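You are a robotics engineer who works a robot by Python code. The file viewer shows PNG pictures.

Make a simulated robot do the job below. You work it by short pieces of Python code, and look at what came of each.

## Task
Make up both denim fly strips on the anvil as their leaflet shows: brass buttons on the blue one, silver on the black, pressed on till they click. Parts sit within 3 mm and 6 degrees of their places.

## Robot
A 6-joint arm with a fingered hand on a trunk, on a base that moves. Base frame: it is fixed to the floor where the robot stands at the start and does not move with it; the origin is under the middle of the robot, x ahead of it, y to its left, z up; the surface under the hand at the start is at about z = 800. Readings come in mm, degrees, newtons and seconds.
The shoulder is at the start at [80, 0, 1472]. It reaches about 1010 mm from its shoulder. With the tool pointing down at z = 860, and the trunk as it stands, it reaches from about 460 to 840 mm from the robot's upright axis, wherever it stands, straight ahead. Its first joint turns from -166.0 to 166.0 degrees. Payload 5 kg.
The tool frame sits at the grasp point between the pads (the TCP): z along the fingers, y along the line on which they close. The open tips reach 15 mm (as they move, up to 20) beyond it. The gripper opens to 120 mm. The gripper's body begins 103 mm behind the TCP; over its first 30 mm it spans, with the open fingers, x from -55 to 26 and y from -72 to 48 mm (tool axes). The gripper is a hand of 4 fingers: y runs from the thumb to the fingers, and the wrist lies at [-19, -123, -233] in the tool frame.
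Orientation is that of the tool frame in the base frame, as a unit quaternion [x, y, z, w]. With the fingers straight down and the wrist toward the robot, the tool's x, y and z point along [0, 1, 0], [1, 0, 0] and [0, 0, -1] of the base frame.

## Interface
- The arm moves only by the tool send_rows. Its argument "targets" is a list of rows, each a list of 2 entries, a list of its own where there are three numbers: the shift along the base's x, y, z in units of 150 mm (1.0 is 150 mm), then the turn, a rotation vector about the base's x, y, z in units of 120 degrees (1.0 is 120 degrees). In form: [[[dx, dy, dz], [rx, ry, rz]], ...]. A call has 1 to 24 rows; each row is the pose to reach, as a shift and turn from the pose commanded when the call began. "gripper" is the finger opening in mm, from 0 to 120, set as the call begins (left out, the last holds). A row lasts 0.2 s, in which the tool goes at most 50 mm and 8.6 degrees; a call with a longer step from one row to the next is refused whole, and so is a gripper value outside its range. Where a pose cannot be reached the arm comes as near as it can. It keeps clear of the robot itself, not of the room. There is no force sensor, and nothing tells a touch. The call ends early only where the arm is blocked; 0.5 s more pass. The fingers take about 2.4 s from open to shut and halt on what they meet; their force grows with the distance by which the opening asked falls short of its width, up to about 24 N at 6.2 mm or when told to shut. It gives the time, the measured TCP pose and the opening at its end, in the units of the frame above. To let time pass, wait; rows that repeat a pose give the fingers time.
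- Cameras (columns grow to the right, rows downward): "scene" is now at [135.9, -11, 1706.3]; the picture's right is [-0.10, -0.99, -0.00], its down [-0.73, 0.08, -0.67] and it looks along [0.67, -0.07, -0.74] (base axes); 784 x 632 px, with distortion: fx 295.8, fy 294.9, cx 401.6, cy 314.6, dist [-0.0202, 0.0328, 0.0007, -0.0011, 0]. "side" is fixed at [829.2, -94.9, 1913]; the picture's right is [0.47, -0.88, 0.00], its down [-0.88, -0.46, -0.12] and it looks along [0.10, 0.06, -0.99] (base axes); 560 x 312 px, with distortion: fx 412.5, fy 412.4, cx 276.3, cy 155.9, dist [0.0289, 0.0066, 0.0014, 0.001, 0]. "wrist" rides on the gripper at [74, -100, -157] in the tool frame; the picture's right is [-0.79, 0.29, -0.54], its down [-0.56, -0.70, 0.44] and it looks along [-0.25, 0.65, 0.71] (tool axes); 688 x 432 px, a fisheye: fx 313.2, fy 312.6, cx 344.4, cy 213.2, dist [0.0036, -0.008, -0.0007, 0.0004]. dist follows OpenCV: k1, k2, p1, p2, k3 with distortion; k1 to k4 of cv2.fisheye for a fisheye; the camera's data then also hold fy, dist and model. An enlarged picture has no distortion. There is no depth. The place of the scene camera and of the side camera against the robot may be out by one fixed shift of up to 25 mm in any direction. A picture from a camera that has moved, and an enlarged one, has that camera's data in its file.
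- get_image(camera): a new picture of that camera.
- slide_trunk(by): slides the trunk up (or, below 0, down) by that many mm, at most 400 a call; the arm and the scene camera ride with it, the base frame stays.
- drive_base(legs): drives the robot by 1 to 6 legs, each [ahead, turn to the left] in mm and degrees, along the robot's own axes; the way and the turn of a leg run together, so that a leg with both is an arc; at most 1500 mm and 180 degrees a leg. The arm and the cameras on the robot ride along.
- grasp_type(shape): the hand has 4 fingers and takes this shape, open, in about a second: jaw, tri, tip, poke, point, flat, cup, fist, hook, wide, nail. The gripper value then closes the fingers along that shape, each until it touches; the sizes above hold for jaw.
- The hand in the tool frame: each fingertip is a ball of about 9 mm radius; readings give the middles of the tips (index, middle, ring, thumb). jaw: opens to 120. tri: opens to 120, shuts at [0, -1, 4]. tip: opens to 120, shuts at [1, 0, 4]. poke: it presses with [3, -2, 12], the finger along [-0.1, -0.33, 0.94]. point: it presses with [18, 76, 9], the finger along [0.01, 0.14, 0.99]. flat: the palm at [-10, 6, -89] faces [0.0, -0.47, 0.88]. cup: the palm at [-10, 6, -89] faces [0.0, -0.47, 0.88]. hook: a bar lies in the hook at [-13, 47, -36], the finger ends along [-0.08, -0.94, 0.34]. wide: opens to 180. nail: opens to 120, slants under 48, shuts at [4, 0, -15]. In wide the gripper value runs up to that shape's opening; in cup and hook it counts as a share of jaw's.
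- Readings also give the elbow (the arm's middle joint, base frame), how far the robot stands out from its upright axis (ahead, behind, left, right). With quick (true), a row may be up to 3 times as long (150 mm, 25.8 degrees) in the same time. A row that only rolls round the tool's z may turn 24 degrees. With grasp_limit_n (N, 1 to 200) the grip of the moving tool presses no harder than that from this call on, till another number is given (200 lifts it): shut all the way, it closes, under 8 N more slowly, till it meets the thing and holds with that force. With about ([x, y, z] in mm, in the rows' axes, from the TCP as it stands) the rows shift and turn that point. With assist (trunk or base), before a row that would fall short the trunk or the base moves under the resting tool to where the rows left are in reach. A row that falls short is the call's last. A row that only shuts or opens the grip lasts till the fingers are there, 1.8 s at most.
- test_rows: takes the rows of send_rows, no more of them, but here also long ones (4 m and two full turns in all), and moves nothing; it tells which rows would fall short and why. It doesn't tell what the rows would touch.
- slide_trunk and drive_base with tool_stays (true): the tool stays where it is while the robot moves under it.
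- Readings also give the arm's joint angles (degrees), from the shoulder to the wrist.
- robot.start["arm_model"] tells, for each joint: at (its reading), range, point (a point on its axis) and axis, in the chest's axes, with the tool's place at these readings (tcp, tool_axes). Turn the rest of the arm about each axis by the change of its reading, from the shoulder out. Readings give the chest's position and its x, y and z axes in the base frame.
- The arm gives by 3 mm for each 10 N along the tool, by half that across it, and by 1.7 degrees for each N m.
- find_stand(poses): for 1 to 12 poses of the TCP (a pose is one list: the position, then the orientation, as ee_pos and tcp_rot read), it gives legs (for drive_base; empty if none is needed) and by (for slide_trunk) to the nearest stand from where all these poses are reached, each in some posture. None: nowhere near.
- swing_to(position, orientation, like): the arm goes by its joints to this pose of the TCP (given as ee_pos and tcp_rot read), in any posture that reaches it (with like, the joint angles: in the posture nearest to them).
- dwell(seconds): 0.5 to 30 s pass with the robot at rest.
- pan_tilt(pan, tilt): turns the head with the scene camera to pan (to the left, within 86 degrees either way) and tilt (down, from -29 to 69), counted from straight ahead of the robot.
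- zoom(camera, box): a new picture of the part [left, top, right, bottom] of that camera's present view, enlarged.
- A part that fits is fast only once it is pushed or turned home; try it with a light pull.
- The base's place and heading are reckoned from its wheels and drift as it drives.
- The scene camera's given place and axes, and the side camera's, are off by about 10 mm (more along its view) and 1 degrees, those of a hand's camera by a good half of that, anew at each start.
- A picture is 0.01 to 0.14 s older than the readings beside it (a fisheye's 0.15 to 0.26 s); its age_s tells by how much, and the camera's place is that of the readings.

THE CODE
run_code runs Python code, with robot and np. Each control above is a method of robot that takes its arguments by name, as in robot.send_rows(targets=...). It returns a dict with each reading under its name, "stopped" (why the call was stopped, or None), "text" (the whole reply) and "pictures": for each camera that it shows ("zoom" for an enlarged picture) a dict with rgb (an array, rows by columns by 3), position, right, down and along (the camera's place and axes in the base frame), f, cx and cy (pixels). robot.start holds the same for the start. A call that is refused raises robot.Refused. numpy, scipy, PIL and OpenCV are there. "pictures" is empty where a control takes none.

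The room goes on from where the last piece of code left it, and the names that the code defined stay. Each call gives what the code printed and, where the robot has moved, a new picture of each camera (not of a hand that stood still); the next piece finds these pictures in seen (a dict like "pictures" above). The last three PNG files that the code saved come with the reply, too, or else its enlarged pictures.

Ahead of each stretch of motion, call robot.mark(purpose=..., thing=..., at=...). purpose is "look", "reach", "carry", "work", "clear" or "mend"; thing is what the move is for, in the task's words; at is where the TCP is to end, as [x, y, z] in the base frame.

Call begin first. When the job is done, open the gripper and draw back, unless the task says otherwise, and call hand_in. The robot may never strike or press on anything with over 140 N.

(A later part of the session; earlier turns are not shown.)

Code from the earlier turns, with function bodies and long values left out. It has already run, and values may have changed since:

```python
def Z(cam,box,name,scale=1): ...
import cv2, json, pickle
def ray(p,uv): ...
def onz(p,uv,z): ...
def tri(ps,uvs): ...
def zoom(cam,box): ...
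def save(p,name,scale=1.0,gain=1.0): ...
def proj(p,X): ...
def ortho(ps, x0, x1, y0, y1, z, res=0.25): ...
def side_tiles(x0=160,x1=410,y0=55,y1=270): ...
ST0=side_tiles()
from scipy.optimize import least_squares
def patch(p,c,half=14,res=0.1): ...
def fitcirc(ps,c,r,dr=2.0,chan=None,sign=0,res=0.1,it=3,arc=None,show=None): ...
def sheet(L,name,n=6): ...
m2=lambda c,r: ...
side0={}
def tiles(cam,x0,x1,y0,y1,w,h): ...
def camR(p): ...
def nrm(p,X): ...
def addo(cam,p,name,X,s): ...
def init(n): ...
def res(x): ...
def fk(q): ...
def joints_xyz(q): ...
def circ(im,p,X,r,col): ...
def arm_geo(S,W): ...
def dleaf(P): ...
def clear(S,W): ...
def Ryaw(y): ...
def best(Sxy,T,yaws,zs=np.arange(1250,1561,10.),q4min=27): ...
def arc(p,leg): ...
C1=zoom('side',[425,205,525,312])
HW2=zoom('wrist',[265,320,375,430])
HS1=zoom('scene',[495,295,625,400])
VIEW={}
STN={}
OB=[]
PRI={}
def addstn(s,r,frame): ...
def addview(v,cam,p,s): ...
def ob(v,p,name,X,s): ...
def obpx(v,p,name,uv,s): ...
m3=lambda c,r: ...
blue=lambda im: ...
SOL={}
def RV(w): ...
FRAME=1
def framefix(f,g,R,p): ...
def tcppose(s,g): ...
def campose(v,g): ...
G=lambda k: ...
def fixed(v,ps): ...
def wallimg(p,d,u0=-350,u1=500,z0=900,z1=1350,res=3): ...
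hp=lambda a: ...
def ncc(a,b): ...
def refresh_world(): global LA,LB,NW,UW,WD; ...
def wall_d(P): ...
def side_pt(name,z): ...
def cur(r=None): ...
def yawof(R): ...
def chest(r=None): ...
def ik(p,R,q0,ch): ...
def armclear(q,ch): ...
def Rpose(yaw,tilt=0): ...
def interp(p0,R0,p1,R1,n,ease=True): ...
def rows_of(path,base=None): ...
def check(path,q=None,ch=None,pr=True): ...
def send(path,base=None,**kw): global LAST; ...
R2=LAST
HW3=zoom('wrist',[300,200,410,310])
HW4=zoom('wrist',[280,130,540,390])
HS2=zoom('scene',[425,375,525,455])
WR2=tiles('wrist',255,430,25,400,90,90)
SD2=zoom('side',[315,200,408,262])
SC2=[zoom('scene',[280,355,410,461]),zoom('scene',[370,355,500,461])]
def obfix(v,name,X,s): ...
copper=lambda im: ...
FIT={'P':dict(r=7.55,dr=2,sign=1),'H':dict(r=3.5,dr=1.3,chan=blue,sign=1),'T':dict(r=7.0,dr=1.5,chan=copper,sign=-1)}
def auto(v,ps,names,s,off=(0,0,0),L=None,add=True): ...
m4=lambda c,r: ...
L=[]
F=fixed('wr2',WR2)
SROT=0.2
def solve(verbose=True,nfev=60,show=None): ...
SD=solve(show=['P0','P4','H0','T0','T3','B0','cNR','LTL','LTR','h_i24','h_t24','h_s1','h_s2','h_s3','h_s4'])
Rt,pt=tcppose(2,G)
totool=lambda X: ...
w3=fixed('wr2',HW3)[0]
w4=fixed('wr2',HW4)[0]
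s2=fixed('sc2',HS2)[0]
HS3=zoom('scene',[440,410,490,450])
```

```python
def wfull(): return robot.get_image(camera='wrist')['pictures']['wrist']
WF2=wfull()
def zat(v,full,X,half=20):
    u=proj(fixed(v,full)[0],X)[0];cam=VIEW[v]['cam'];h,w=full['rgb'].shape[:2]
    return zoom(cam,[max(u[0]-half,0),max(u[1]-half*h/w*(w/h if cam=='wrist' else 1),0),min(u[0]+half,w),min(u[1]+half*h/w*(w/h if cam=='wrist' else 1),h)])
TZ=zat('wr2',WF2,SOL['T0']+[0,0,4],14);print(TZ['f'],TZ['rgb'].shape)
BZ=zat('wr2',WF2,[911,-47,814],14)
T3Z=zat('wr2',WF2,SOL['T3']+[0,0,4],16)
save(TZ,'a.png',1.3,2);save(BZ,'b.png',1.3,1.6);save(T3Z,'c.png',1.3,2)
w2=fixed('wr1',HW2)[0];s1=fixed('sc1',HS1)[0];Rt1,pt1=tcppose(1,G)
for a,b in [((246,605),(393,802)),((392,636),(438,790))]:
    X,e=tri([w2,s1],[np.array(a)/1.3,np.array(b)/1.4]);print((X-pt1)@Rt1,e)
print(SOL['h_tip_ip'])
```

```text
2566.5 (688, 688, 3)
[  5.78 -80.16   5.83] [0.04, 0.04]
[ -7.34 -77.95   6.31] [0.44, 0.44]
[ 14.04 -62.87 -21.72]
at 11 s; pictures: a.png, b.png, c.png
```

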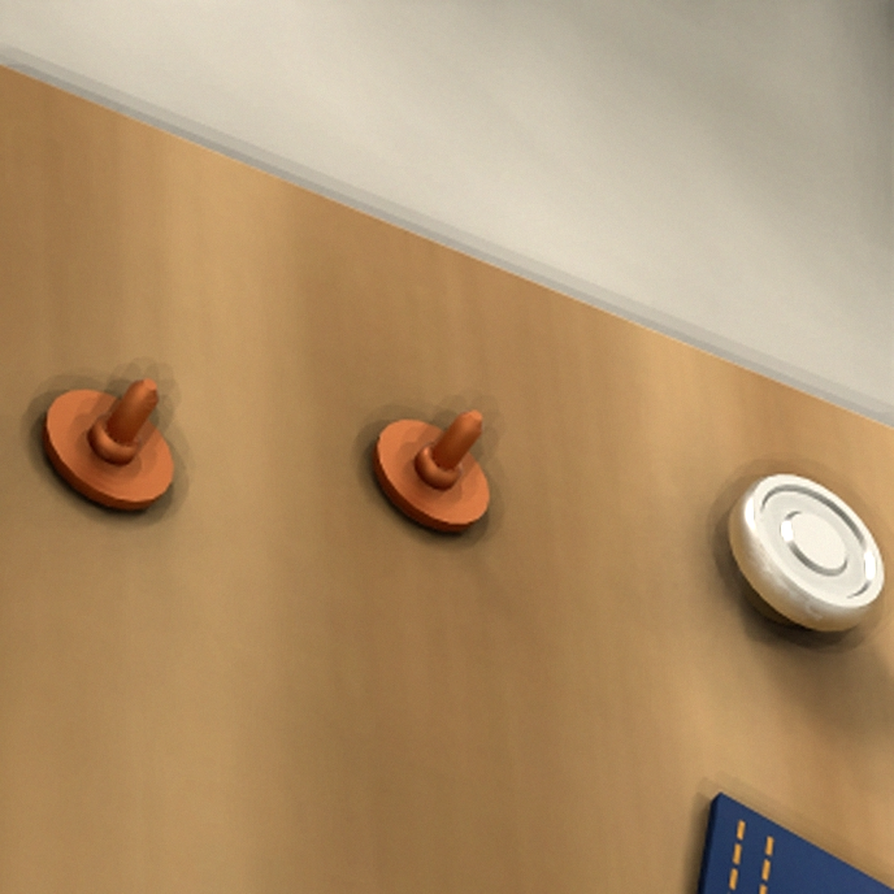

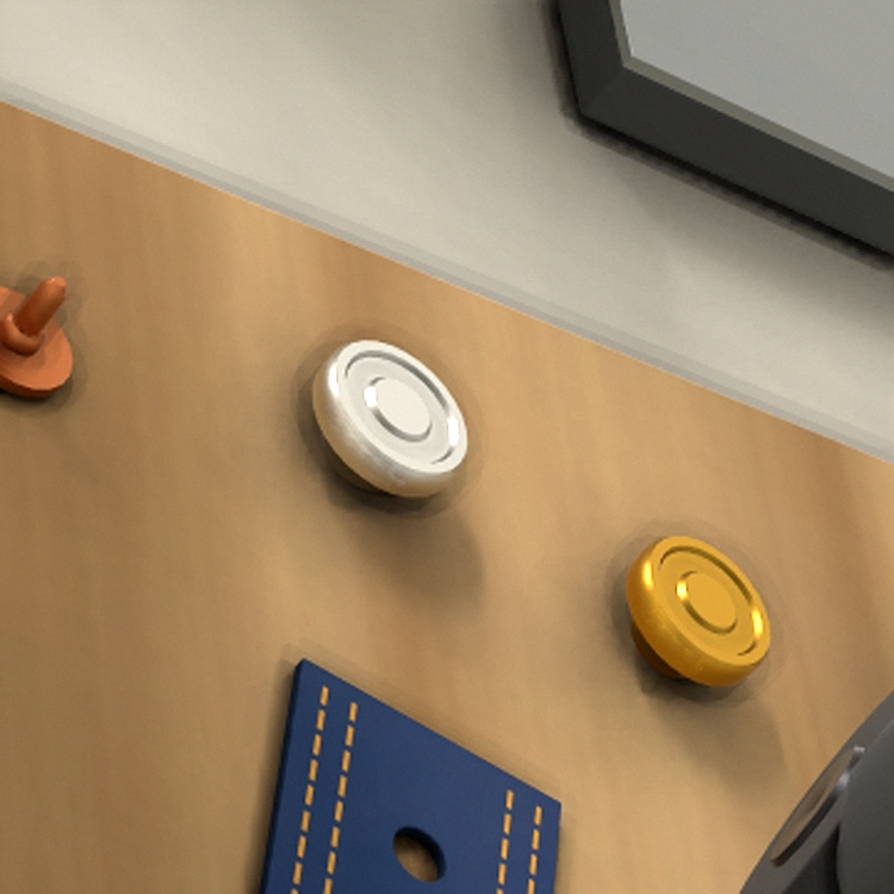

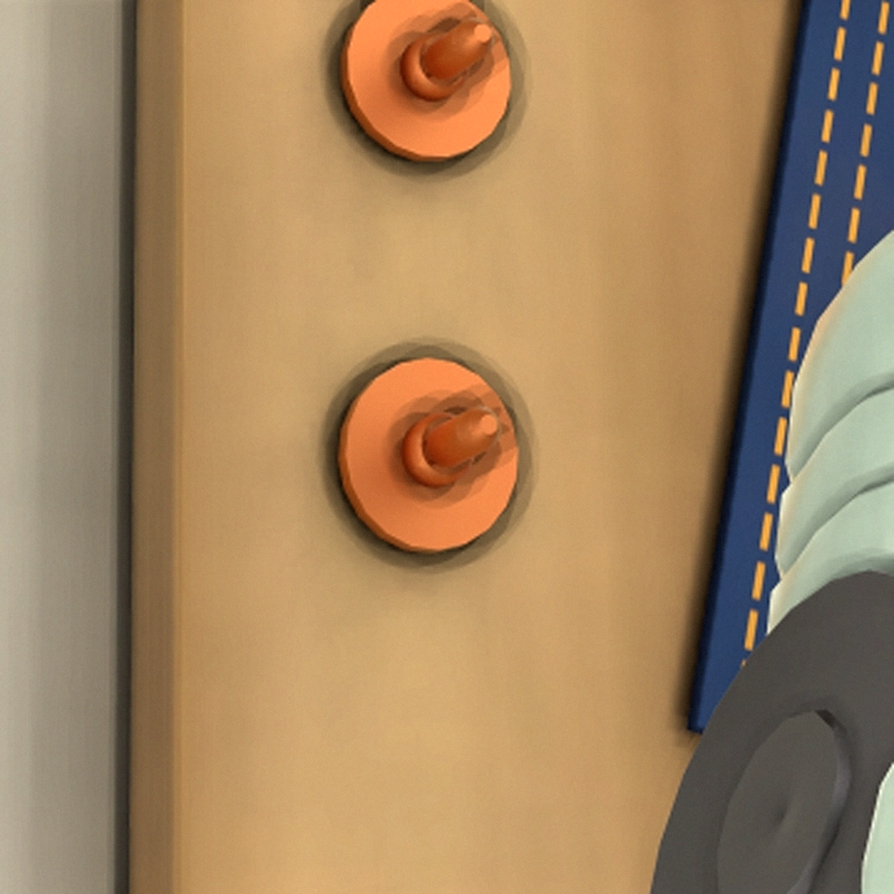

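```python
def height_on_axis(p,uv,X):
    d=ray(p,uv)[0];o=p['position'];t=((X[:2]-o[:2])@d[:2])/(d[:2]@d[:2]);Y=o+d*t;return Y[2],np.linalg.norm(Y[:2]-X[:2])
tz=fixed('wr2',TZ)[0];t3=fixed('wr2',T3Z)[0]
zt=SOL['T0'][2]
for p,c,tip in [(tz,(110,445),(151,384)),(tz,(434,470),(475,416)),(t3,(430,453),(487,428))]:
    X=onz(p,np.array(c)/1.3,zt)[0];print('pin above head top',height_on_axis(p,np.array(tip)/1.3,X)[0]-zt)
X=onz(t3,np.array([430,453])/1.3,zt)[0]
print(fitcirc([t3],X,6.9,1,sign=-1))
D=np.linalg.norm(X-t3['position']);print('mm/px',D/t3['f']/1.3, 'view elev',np.degrees(np.arcsin(-ray(tz,[344,344])[0][2])),np.linalg.norm(SOL['T0']-tz['position'])/tz['f']/1.3)
# side-on renderings: project the picture on a vertical plane through the part's axis
def sideon(p,X,half=12,z0=-6,z1=16,res=0.04):
    d=X-p['position'];d[2]=0;d/=np.linalg.norm(d);u=np.array([d[1],-d[0],0])
    U,Zz=np.meshgrid(np.arange(-half,half,res),np.arange(z1,z0,-res));P=X+U.reshape(-1,1)*u+Zz.reshape(-1,1)*[0,0,1]
    uv=proj(p,P).astype(np.float32);im=cv2.remap(p['rgb'],uv[:,0].reshape(U.shape),uv[:,1].reshape(U.shape),cv2.INTER_CUBIC)
    im=np.clip(im*1.7,0,255).astype(np.uint8)
    for z in range(z0,z1,2): cv2.line(im,(0,int((z1-z)/res)),(30,int((z1-z)/res)),(0,255,255),1);cv2.putText(im,str(z),(32,int((z1-z)/res)+4),0,0.4,(0,255,255))
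    return im
bz=fixed('wr2',BZ)[0]
save(np.hstack([sideon(tz,onz(tz,np.array([110,445])/1.3,zt)[0],z0=-10),sideon(bz,onz(bz,np.array([398,408])/1.3,SOL['B0'][2])[0],z0=-18,z1=8)]),'a.png')
# nail edge of the index in the tool frame, if it lies at several depths
w3=fixed('wr2',HW3)[0];Rt,pt=tcppose(2,G)
for uv in [(440,440),(545,514)]:
    d=ray(w3,np.array(uv)/1.5)[0]@Rt;o=(w3['position']-pt)@Rt
    print([ (o+d*(z-o[2])/d[2]).round(1).tolist() for z in (-8,-6,-4)])
```

```text
pin above head top 9.657527076042243
pin above head top 9.197459692893176
pin above head top 9.499795314852236
(array([ 839.85, -272.66,  809.81]), np.float64(6.997429184142381), 0.04040072282511745)
mm/px 0.07952453568053645 view elev 37.257048491179404 0.11531645629800398
[[7.6, 15.5, -8.0], [6.7, 17.1, -6.0], [5.9, 18.6, -4.0]]
[[-1.8, 15.3, -8.0], [-2.8, 16.8, -6.0], [-3.9, 18.3, -4.0]]
at 11 s; pictures: a.png
```

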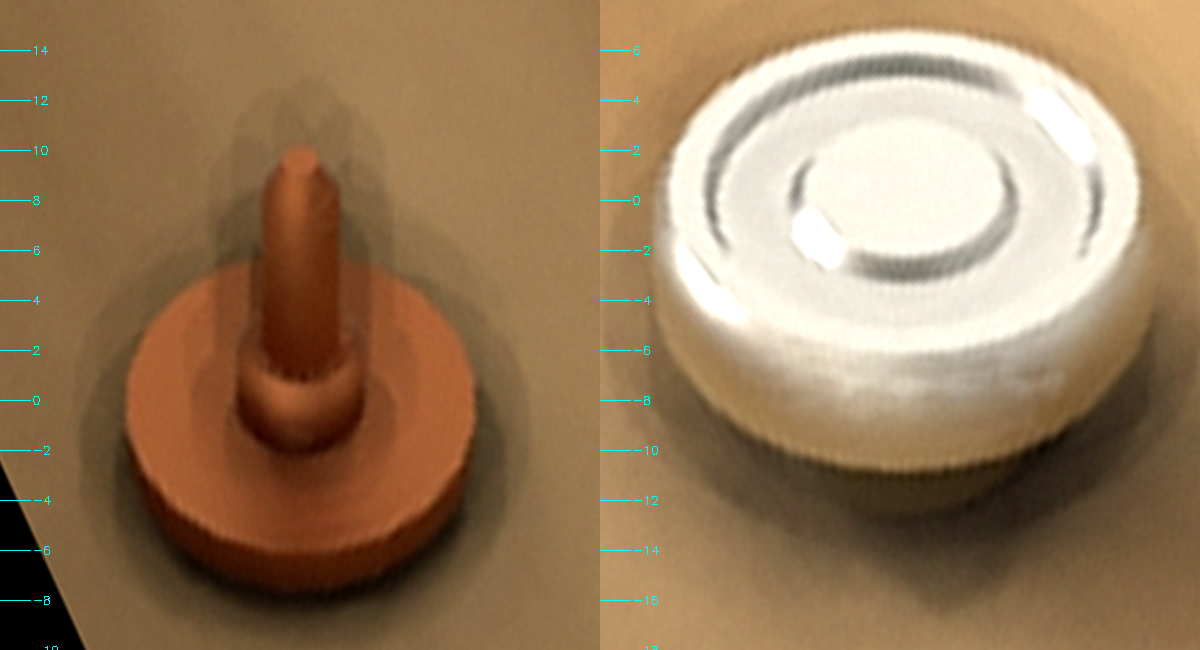

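```python
sd2=fixed('side2',SD2)[0];Rt,pt=tcppose(2,G)
for uv in [(163,203),(230,157),(333,158),(440,124),(488,140)]:
    d=ray(sd2,np.array(uv)/2)[0]@Rt;o=(sd2['position']-pt)@Rt
    print(uv,[(o+d*(z-o[2])/d[2]).round(1).tolist() for z in (-42,-60,-90)])
refresh_world()
ZB=SOL['T3'][2]-1.8;print('board',ZB)
goal=np.array([*SOL['T3'][:2],ZB+14+17]);R=Rpose(70);goal=goal-R@[1,0,0]
robot.mark(purpose='reach',thing='first tack on the board',at=goal.tolist())
LAST=robot.grasp_type(shape='tip');print(LAST['fingertips'],LAST['width'])
path=interp(*cur(),goal,R,10);print(check(path,pr=False))
r=send(path,gripper=16)
```

```text
(163, 203) [[13.0, 68.3, -42.0], [14.0, 70.1, -60.0], [15.5, 73.0, -90.0]]
(230, 157) [[-6.4, 66.0, -42.0], [-5.1, 67.8, -60.0], [-3.0, 70.8, -90.0]]
(333, 158) [[-24.9, 49.6, -42.0], [-23.3, 51.7, -60.0], [-20.6, 55.2, -90.0]]
(440, 124) [[-49.8, 38.9, -42.0], [-47.7, 41.1, -60.0], [-44.3, 45.0, -90.0]]
(488, 140) [[-55.9, 28.5, -42.0], [-53.8, 31.0, -60.0], [-50.2, 35.1, -90.0]]
board 808.0456218685194
[[-0.4, 66.2, 4.3], [-11.6, -3.4, -55.3], [-32.6, -8.8, -64.5], [1.2, -67.4, 2.4]] 109.1
(34.11182270474063, array([  42.7 ,   19.06,    0.  ,   57.87,   35.61,  -88.21, -109.53]))
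t 14.6 pos [ 842.5 -274.2  838.5] err [ 2.06 -1.02 -0.55] rot err [ 0.09 -0.13  0.08] width 17.5 stopped None chest z 1558.7 q [42.7, 19.5, 0.0, 57.2, 35.8, -88.1, -109.6]
  tips [2.3, 8.7, 3.5] [1.4, -12.1, 1.0]
at 15 s; pictures: scene, wrist, side
```

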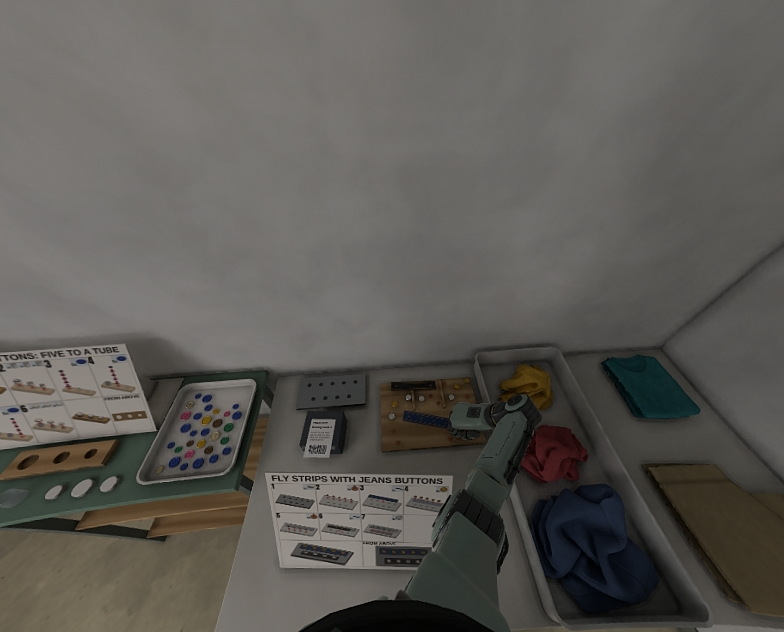

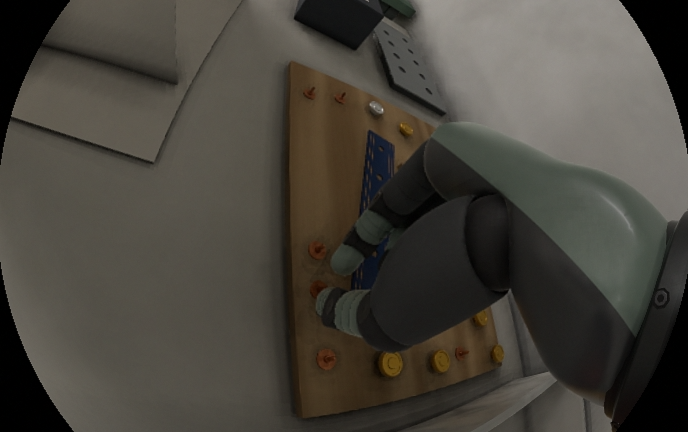

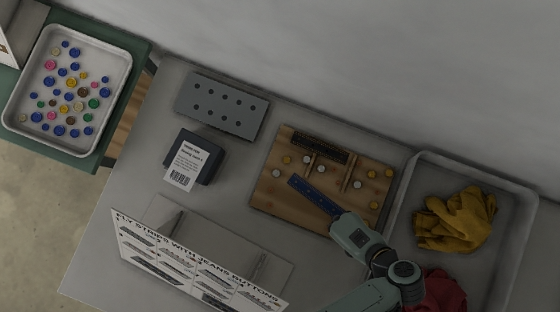

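```python
R3=LAST;print(R3['text'])
HW5=zoom('wrist',[290,230,390,330]);save(HW5,'a.png',1.5,2.2)
HS5=zoom('scene',[440,412,490,452]);save(HS5,'b.png',1.5,2.2)
g=robot.get_image(camera='wrist');print(g['text'])
```

```text
time: 14.6
ee_pos: [842.5, -274.2, 838.5]
tcp_rot: [0.173, 0.985, 0.001, 0.001]
width: 17.5
shape: tip
fingertips: [[2.3, 8.7, 3.5], [-10.6, -4.4, -56.4], [-33.7, -8.0, -67.1], [1.4, -12.1, 1.0]]
joint angles: [42.7, 19.5, 0.0, 57.2, 35.8, -88.1, -109.6]
elbow: [555.5, -212.6, 1184.1]
joints allow a turn about the tool's z of: [250.0, -50.0]
trunk travel left (down, up): [-837.0, 3.0]
robot x, y, heading: [331.7, -124.8, 8.3]
stands out: [553.0, 296.0, 338.0, 402.0]
chest position: [333.2, -126.2, 1558.7]
chest axes: [[0.9904, 0.1383, 0.0], [-0.1383, 0.9904, 0.0001], [0.0, -0.0001, 1.0]]
head pan, tilt: [-5.8, 47.6]
taken
at 15 s; pictures: a.png, b.png
```

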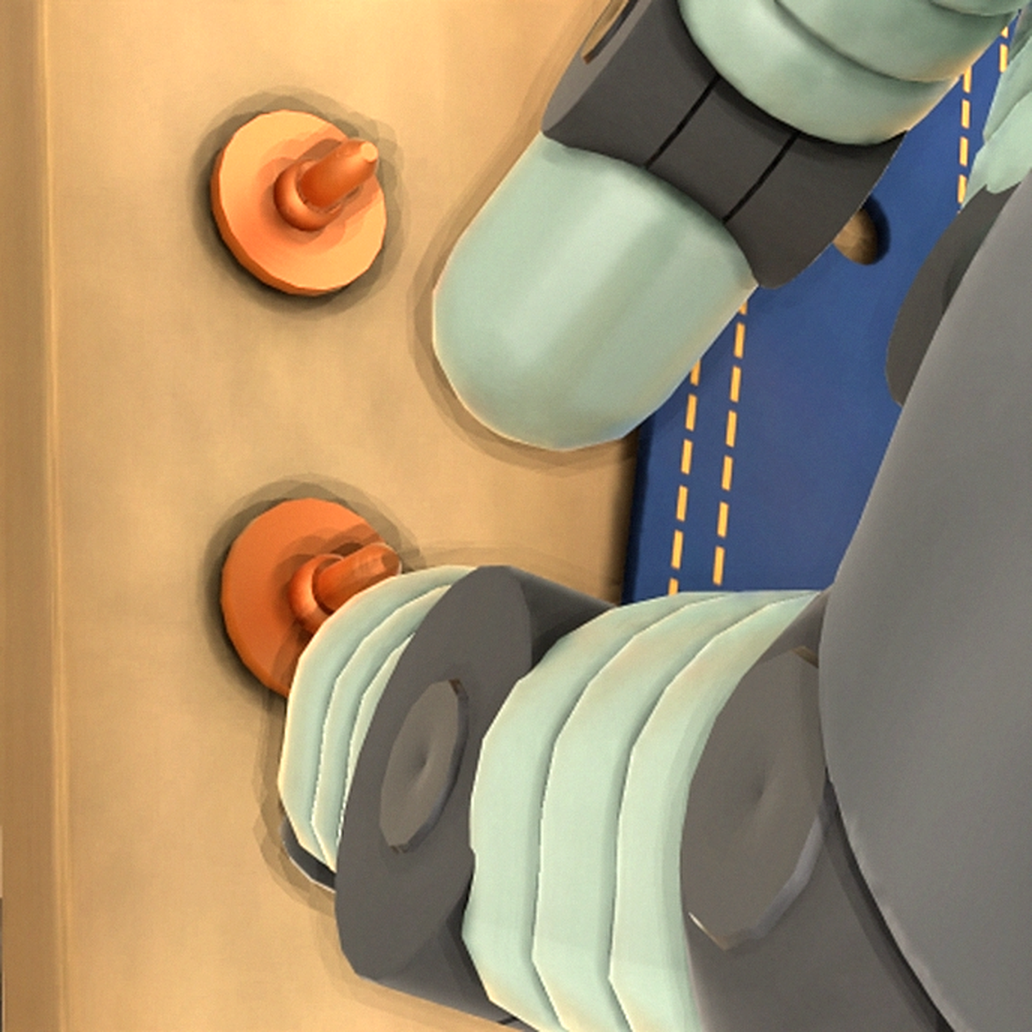

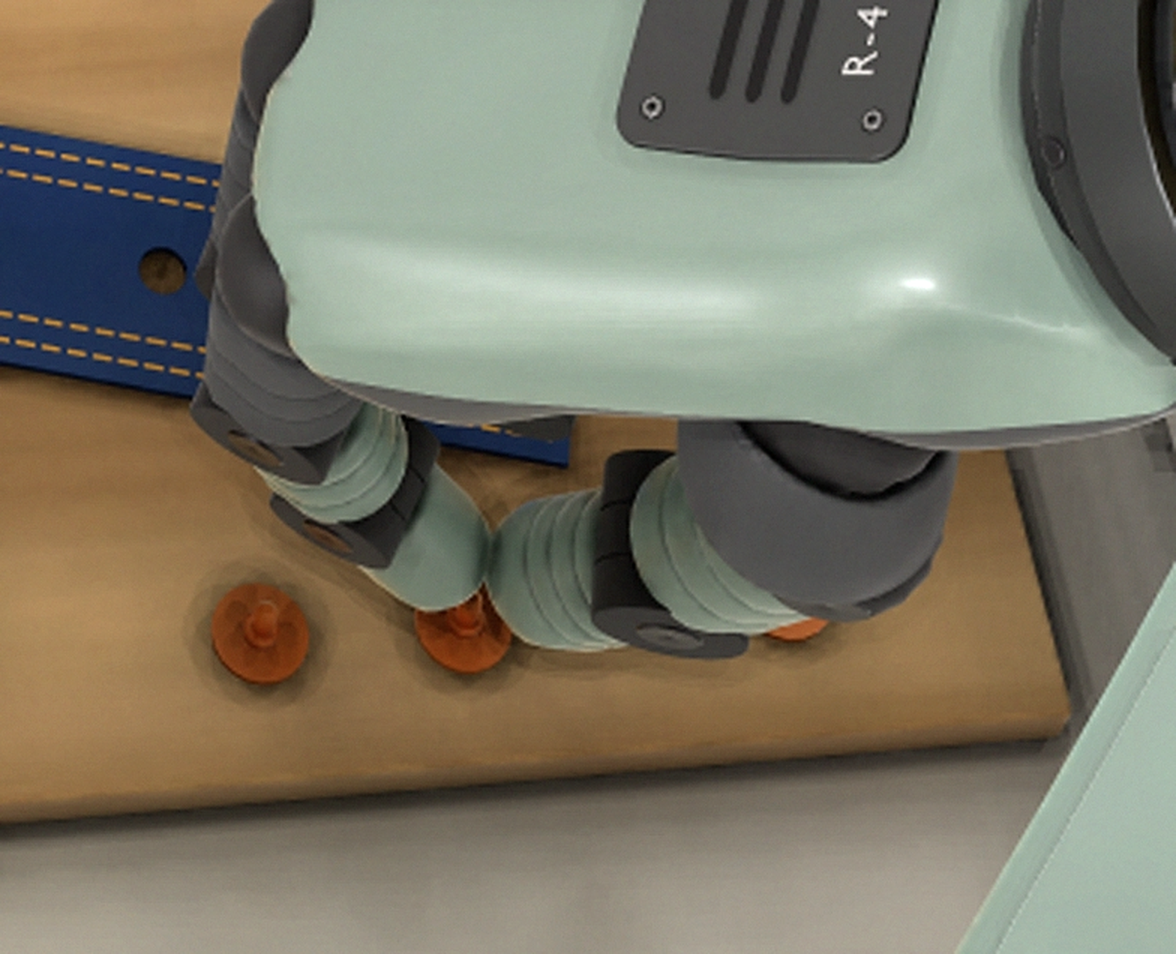

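```python
r=robot.dwell(seconds=0.5);LAST=r;print(r['text'])
HW5=zoom('wrist',[290,230,390,330]);save(HW5,'a.png',1.5,2.2)
HS5=zoom('scene',[440,412,490,452]);save(HS5,'b.png',1.5,2.2)
```

```text
time: 15.1
ee_pos: [842.4, -274.1, 838.5]
tcp_rot: [0.173, 0.985, 0.001, 0.001]
width: 17.6
shape: tip
fingertips: [[2.0, 15.7, 4.6], [-11.0, -4.2, -54.4], [-32.5, -7.5, -64.6], [0.1, -18.4, 3.0]]
joint angles: [42.7, 19.4, 0.0, 57.3, 35.8, -88.1, -109.6]
elbow: [555.5, -212.6, 1184.1]
trunk travel left (down, up): [-837.0, 3.0]
robot x, y, heading: [331.7, -124.8, 8.3]
stands out: [553.0, 296.0, 338.0, 402.0]
chest position: [333.3, -126.2, 1558.7]
chest axes: [[0.9904, 0.1383, 0.0], [-0.1383, 0.9904, 0.0001], [0.0001, -0.0001, 1.0]]
head pan, tilt: [-5.8, 47.6]
at 15 s; pictures: scene, wrist, side, a.png, b.png
```

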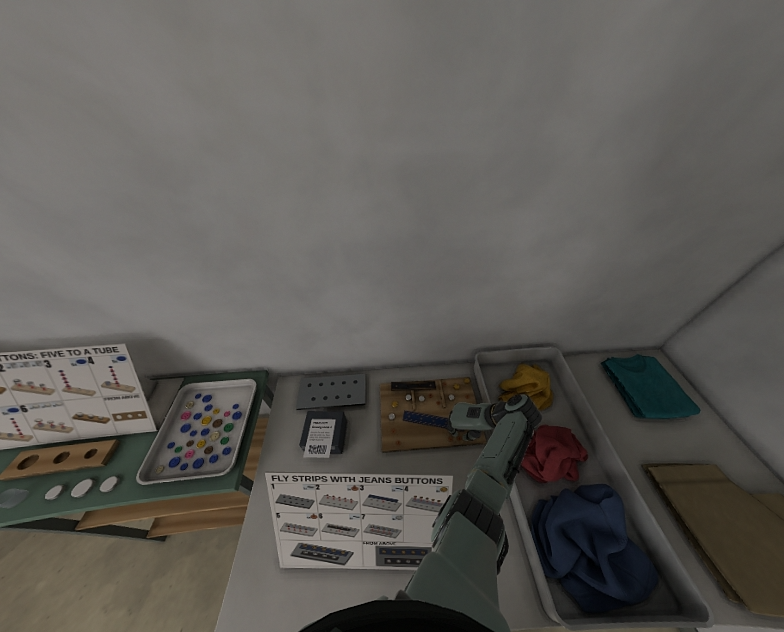

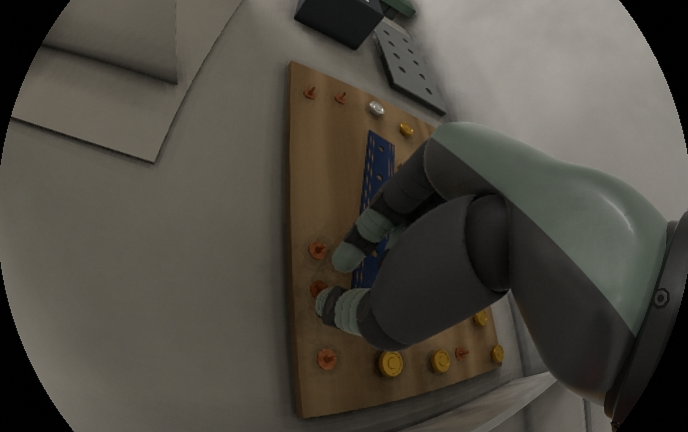

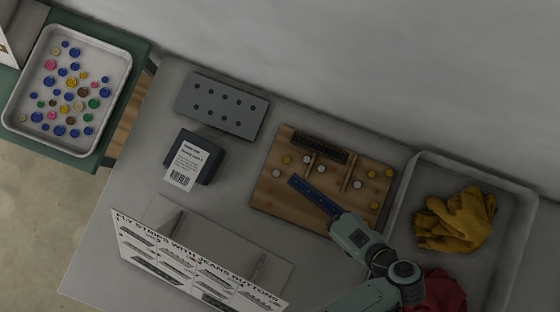

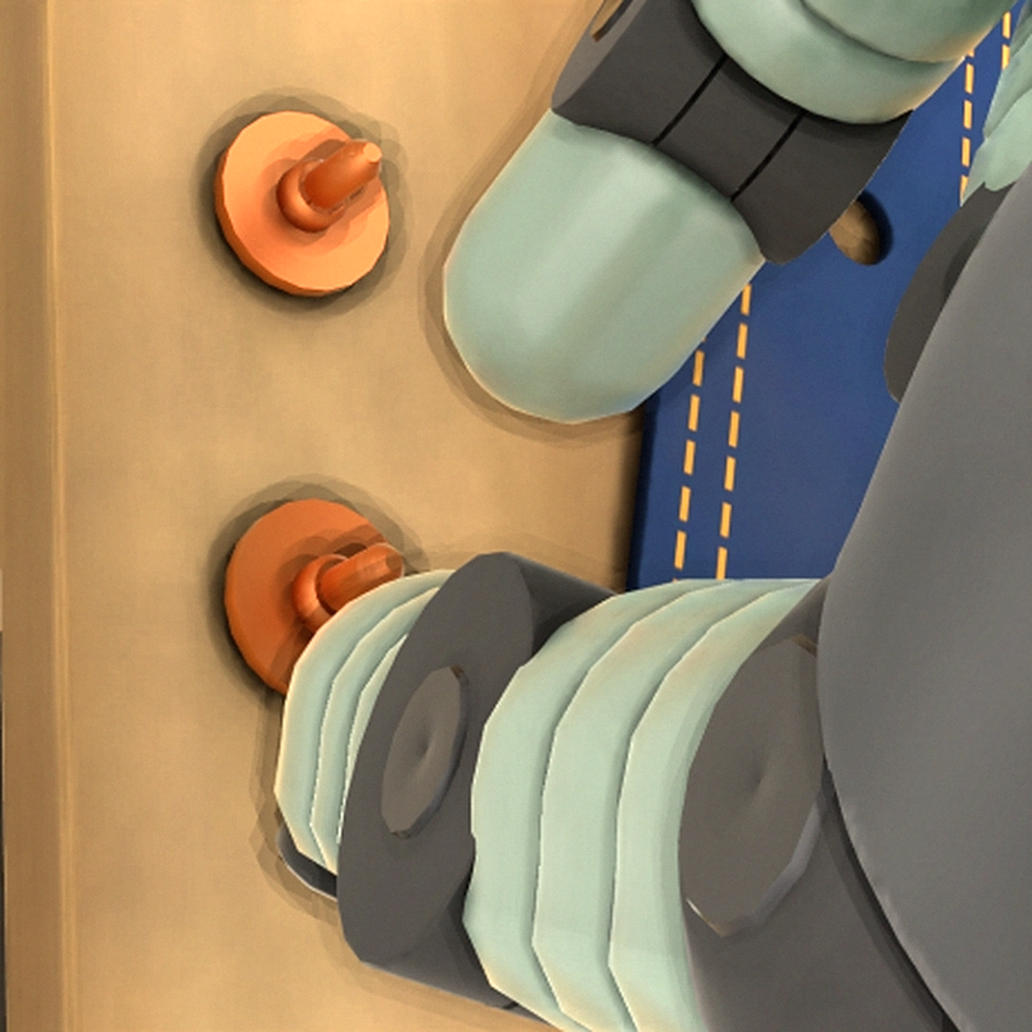

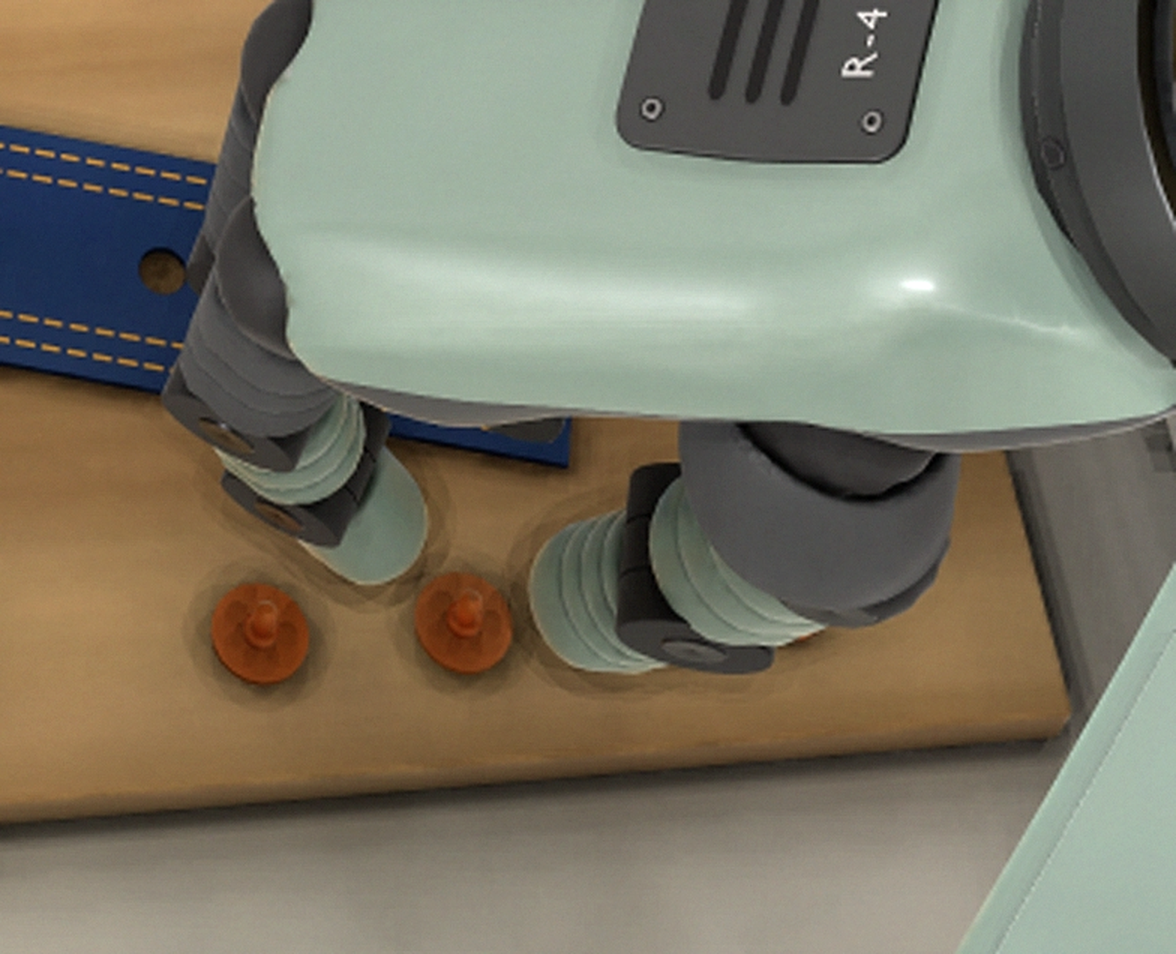

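```python
R3=LAST;addstn(3,R3,1)
WF3=wfull();addview('wr3','wrist',WF3,3)
SC3=[zoom('scene',[280,355,410,461]),zoom('scene',[370,355,500,461])];addview('sc3','scene',SC3[0],3)
def wtiles(v,full,names,half=25):
    T=[]
    for k in names:
        X=SOL[k] if isinstance(k,str) else k
        if not any(((u:=proj(fixed(v,t)[0],X)[0])>90).all() and (u<598).all() for t in T): T.append(zat(v,full,X,half))
    return T
FIT['T']=dict(r=7.0,dr=1.5,sign=-1,chan=lambda im:im[...,0]-0.9*im[...,1])
L=[]
W3=wtiles('wr3',WF3,['T2','T3','T4','T0','T1','P4','P2','P0','P8','P6','H0','H1'])
print(len(W3))
save(ortho(fixed('wr3',W3),770,1110,-390,320,810.5,0.5),'b.png',gain=1.7)
auto('sc3',SC3,['P0','P2','P4','P5','P8','H0','H1','H2'],2e-4,L=L)
SD3=zoom('side',[315,200,408,262]);save(SD3,'c.png',2,1.8)
HS6=zoom('scene',[425,385,525,465]);save(HS6,'a.png',1.5,1.8)
for k in ['T2','T3','T4','H0','H1','P0','P4','P8']: print(k,((320-SOL[k][1])*2).round(),((1110-SOL[k][0])*2).round())
```

```text
8
sc3 P0 [ 0.57 -0.21] 7.55 0.05
sc3 P2 [ 0.54 -0.2 ] 7.54 0.05
sc3 P4 [ 0.45 -0.17] 7.54 0.05
sc3 P5 [ 0.55 -0.17] 7.51 0.05
sc3 P8 [ 0.48 -0.17] 7.57 0.05
sc3 H0 [ 0.31 -0.08] 3.36 0.09
sc3 H1 [ 0.18 -0.  ] 3.42 0.09
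sc3 H2 [ 0.23 -0.11] 3.4 0.1
T2 1127.0 546.0
T3 1186.0 541.0
T4 1280.0 528.0
H0 854.0 405.0
H1 937.0 417.0
P0 112.0 199.0
P4 447.0 157.0
P8 418.0 274.0
at 15 s; pictures: b.png, c.png, a.png
```

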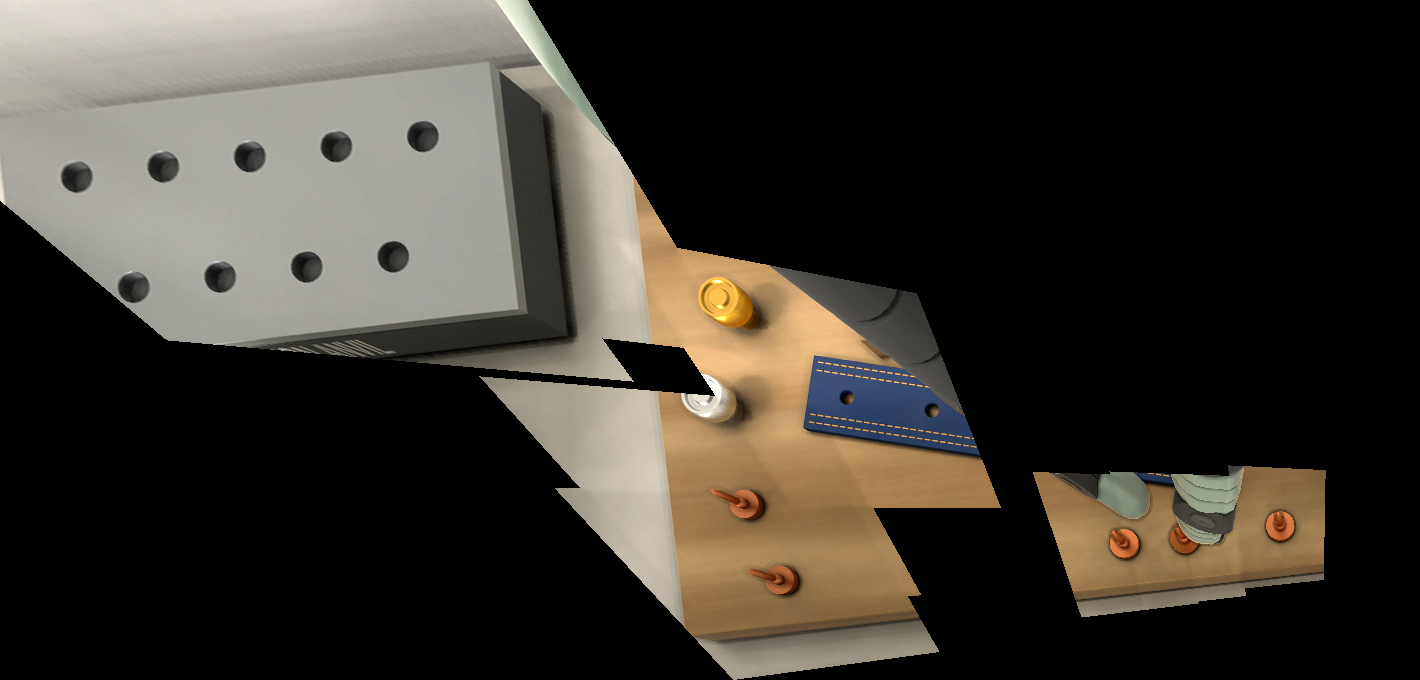

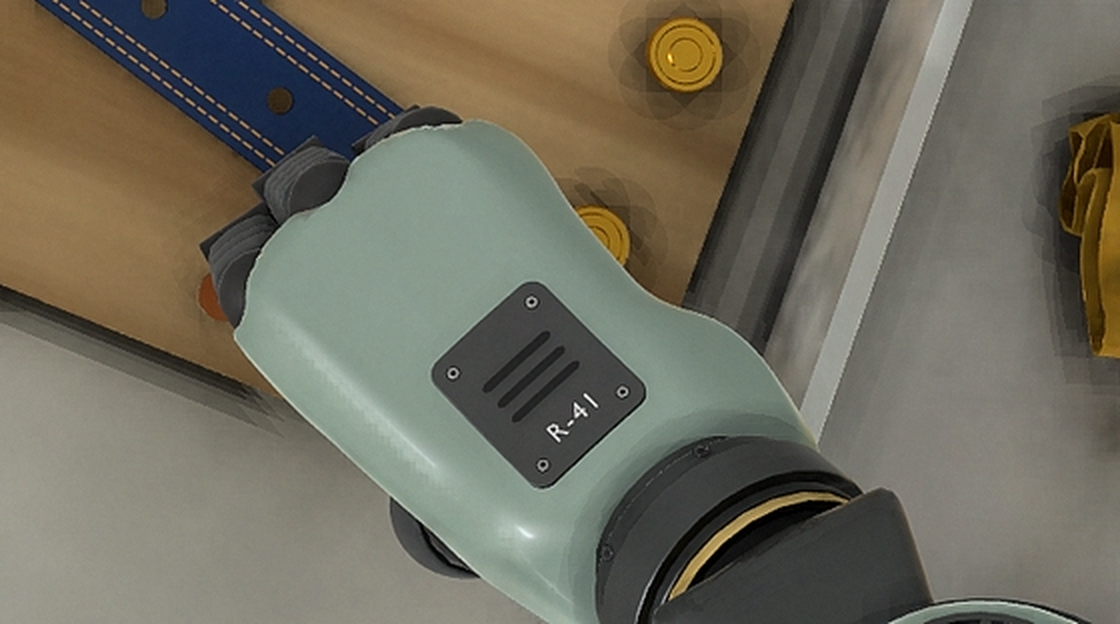

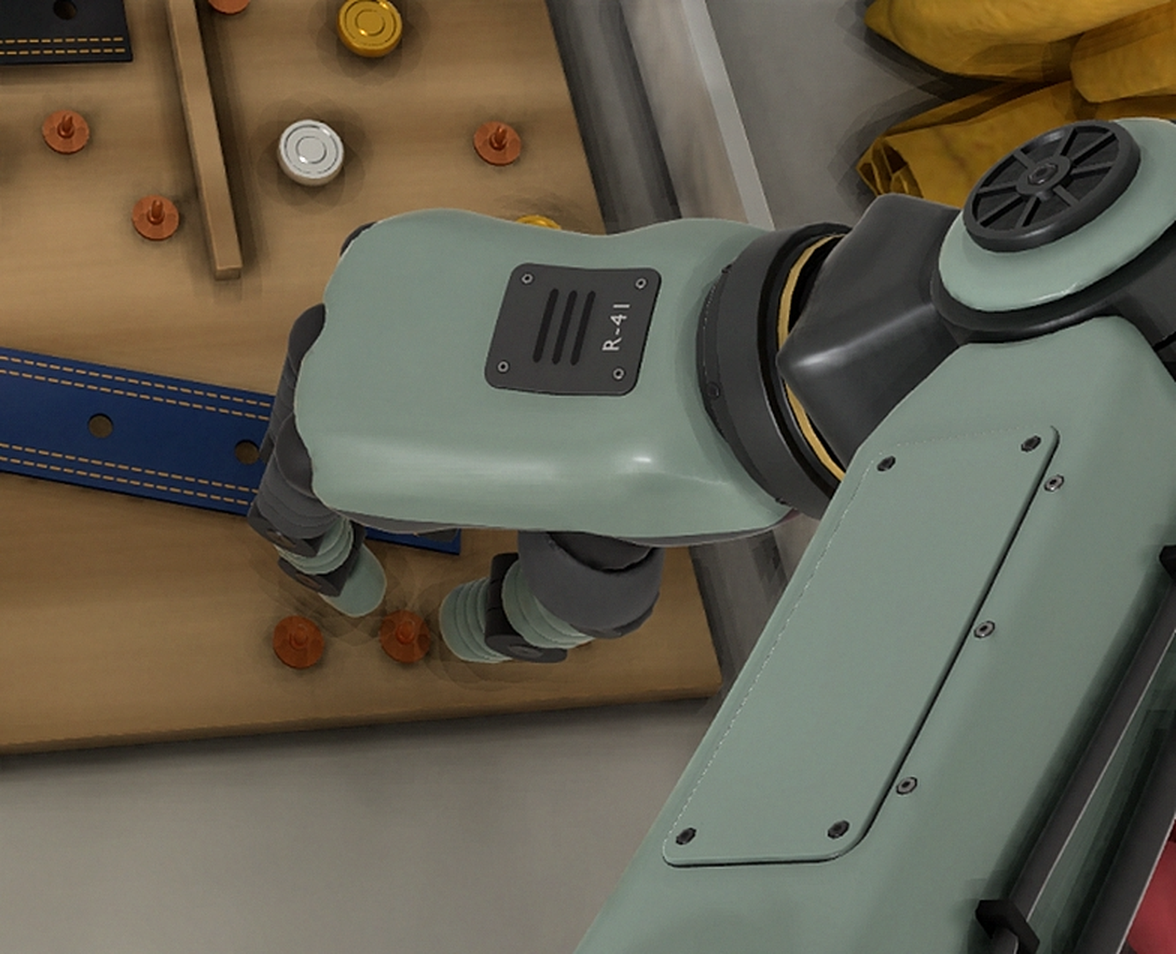

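```python
L=[];F=fixed('wr3',W3)
for i,q in enumerate([(77,177),(163,167),(250,157),(336,146),(423,136),(133,287),(220,277),(307,267),(393,257)]):
    c=fitcirc(F,m4(*q),7.7,2,sign=1,show=L);obfix('wr3','P%d'%i,c[0],8e-4)
for i,q in zip([0,1],[(847,398),(932,410)]):
    c=fitcirc(F,m4(*q),3.5,1.3,chan=lambda im:im[...,2],sign=1,show=L);obfix('wr3','H%d'%i,c[0],1e-3)
for i,q in zip([0,1,2,4],[(745,504),(780,579),(1124,543),(1280,526)]):
    c=fitcirc(F,m4(*q),show=L,**FIT['T']);obfix('wr3','T%d'%i,c[0],6e-4);print(c)
c=fitcirc(F,m4(1185,538),show=L,arc=(10,170),**FIT['T']);obfix('wr3','T3',c[0],1.5e-3);print(c)
OB[:]=[o for o in OB if not(o[1][0]=='T' and o[0]=='wr2')]
auto('wr2',WR2,['T0','T1','T2','T3','T4'],6e-4,L=L)
auto('sc3',[HS6],['T2','T3','T5','T7','T8'],3e-4,L=L)
addview('side3','side',SD3,3)
for k,a,b in [('h_s1',(453,373),(503,366)),('h_s2',(532,302),(527,278)),('h_s3',(543,465),(618,373)),('h_s4',(623,392),(641,283))]:
    obpx('side3',SD3,k,np.array(a)/2,3e-4);obpx('sc3',HS6,k,np.array(b)/1.5,4e-4)
obpx('wr3',HW5,'h_i16',np.array([573,297])/1.5,4e-3);obpx('sc3',HS5,'h_i16',np.array([368,523])/1.5,7e-4);PRI['h_i16']=(np.array([2.0,15.7,4.6]),0.5)
obpx('sc3',HS5,'h_t16',np.array([602,595])/1.5,1e-3);PRI['h_t16']=(np.array([0.1,-18.4,3.0]),0.5)
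SROT=0.3
SD=solve(show=['P0','P4','H0','T0','T3','B0','cNR','LTL','LTR','h_i24','h_t24','h_i16','h_t16','h_s1'])
Rt,pt=tcppose(3,G);print('tcp',pt,'tack in tool',(SOL['T3']-pt)@Rt)
sheet(L,'a.png',9)
```

```text
(array([858.28, -51.83, 810.5 ]), np.float64(7.130000312493758), 0.04348382101997786)
(array([820.32, -69.53, 810.5 ]), np.float64(7.131532036673973), 0.04007248641083479)
(array([ 838.57, -241.78,  810.5 ]), np.float64(7.162797495398748), 0.053991274252334166)
(array([ 847.17, -319.92,  810.5 ]), np.float64(7.36188995869367), 0.1152329971142983)
(array([ 841.23, -272.47,  810.5 ]), np.float64(7.671587897132117), 0.06385363652920972)
wr2 T0 [0.2 0.5] 7.0 0.05
wr2 T1 [0.31 0.44] 7.0 0.0
wr2 T2 [0.29 0.17] 6.99 0.05
wr2 T3 [0.18 0.14] 7.07 0.06
wr2 T4 [0.22 0.19] 7.02 0.05
sc3 T2 [ 0.28 -0.12] 7.01 0.05
sc3 T3 [ 0.17 -0.27] 7.03 0.1
sc3 T5 [ 0.21 -0.29] 6.98 0.05
sc3 T7 [ 0.4  -0.18] 6.96 0.05
sc3 T8 [0.42 0.  ] 6.96 0.09
cost 61.1 n 313 worst [('wr2', 'T4', 3.0), ('wr3', 'T4', 2.1), ('wr3', 'T3', 2.0), ('wr2', 'cNR', 1.8), ('side', 'h_pip', 1.7), ('wr2', 'h_t24', 1.7)]
('m', 'side') [ -0.28  -0.3   -0.8    0.17  -7.35 -23.87] +- [0.12 0.1  0.32 2.1  2.68 2.22]
('m', 'scene') [ -0.19  -0.65   0.13  -5.77 -13.46  12.72] +- [0.11 0.24 0.25 2.74 2.19 2.27]
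('m', 'wrist') [-0.42  0.65 -0.09 -0.4  -1.17  4.36] +- [0.23 0.19 0.25 0.75 1.01 1.1 ]
('s', 0) [ 0.03 -0.04  0.07  0.04 -0.03  0.1 ] +- 
('s', 1) [-0.16  0.09  0.14 -0.13 -0.12 -0.24] +- 
('s', 2) [ 0.21  0.01 -0.63  0.37  0.27  1.2 ] +- 
('s', 3) [-0.15 -0.1   0.16 -0.29 -0.13 -0.86] +- 
P0 [1010.51  260.63  814.15] [3.21 1.86 1.4 ]
P4 [1030.92   93.83  814.17] [2.36 1.59 1.4 ]
H0 [ 907.55 -108.62  812.21] [1.3  0.87 1.33]
T0 [855.16 -58.97 812.28] [1.5  0.92 1.32]
T3 [ 839.38 -273.84  812.31] [0.73 0.6  1.34]
B0 [947.49 -57.8  818.96] [1.66 1.16 1.54]
cNR [ 828.73 -359.55  810.71] [1.   0.69 1.9 ]
LTL [ 657.26  209.63 1064.88] [3.35 2.12 2.53]
LTR [ 666.35 -210.72 1065.83] [1.16 1.22 1.4 ]
h_i24 [  3.67  20.19 -14.66] [0.64 0.71 0.74]
h_t24 [  3.35 -22.65 -17.46] [0.75 0.76 0.75]
h_i16 [ 2.14 16.03  4.44] [0.44 0.46 0.49]
h_t16 [  0.18 -18.2    3.04] [0.47 0.48 0.5 ]
h_s1 [  -4.68   -0.78 -137.24] [0.78 0.66 1.36]
pitch 42.01230713807848
tcp [ 842.11 -274.23  837.64] tack in tool [ 2.8  -0.56 25.32]
at 15 s; pictures: a.png
```

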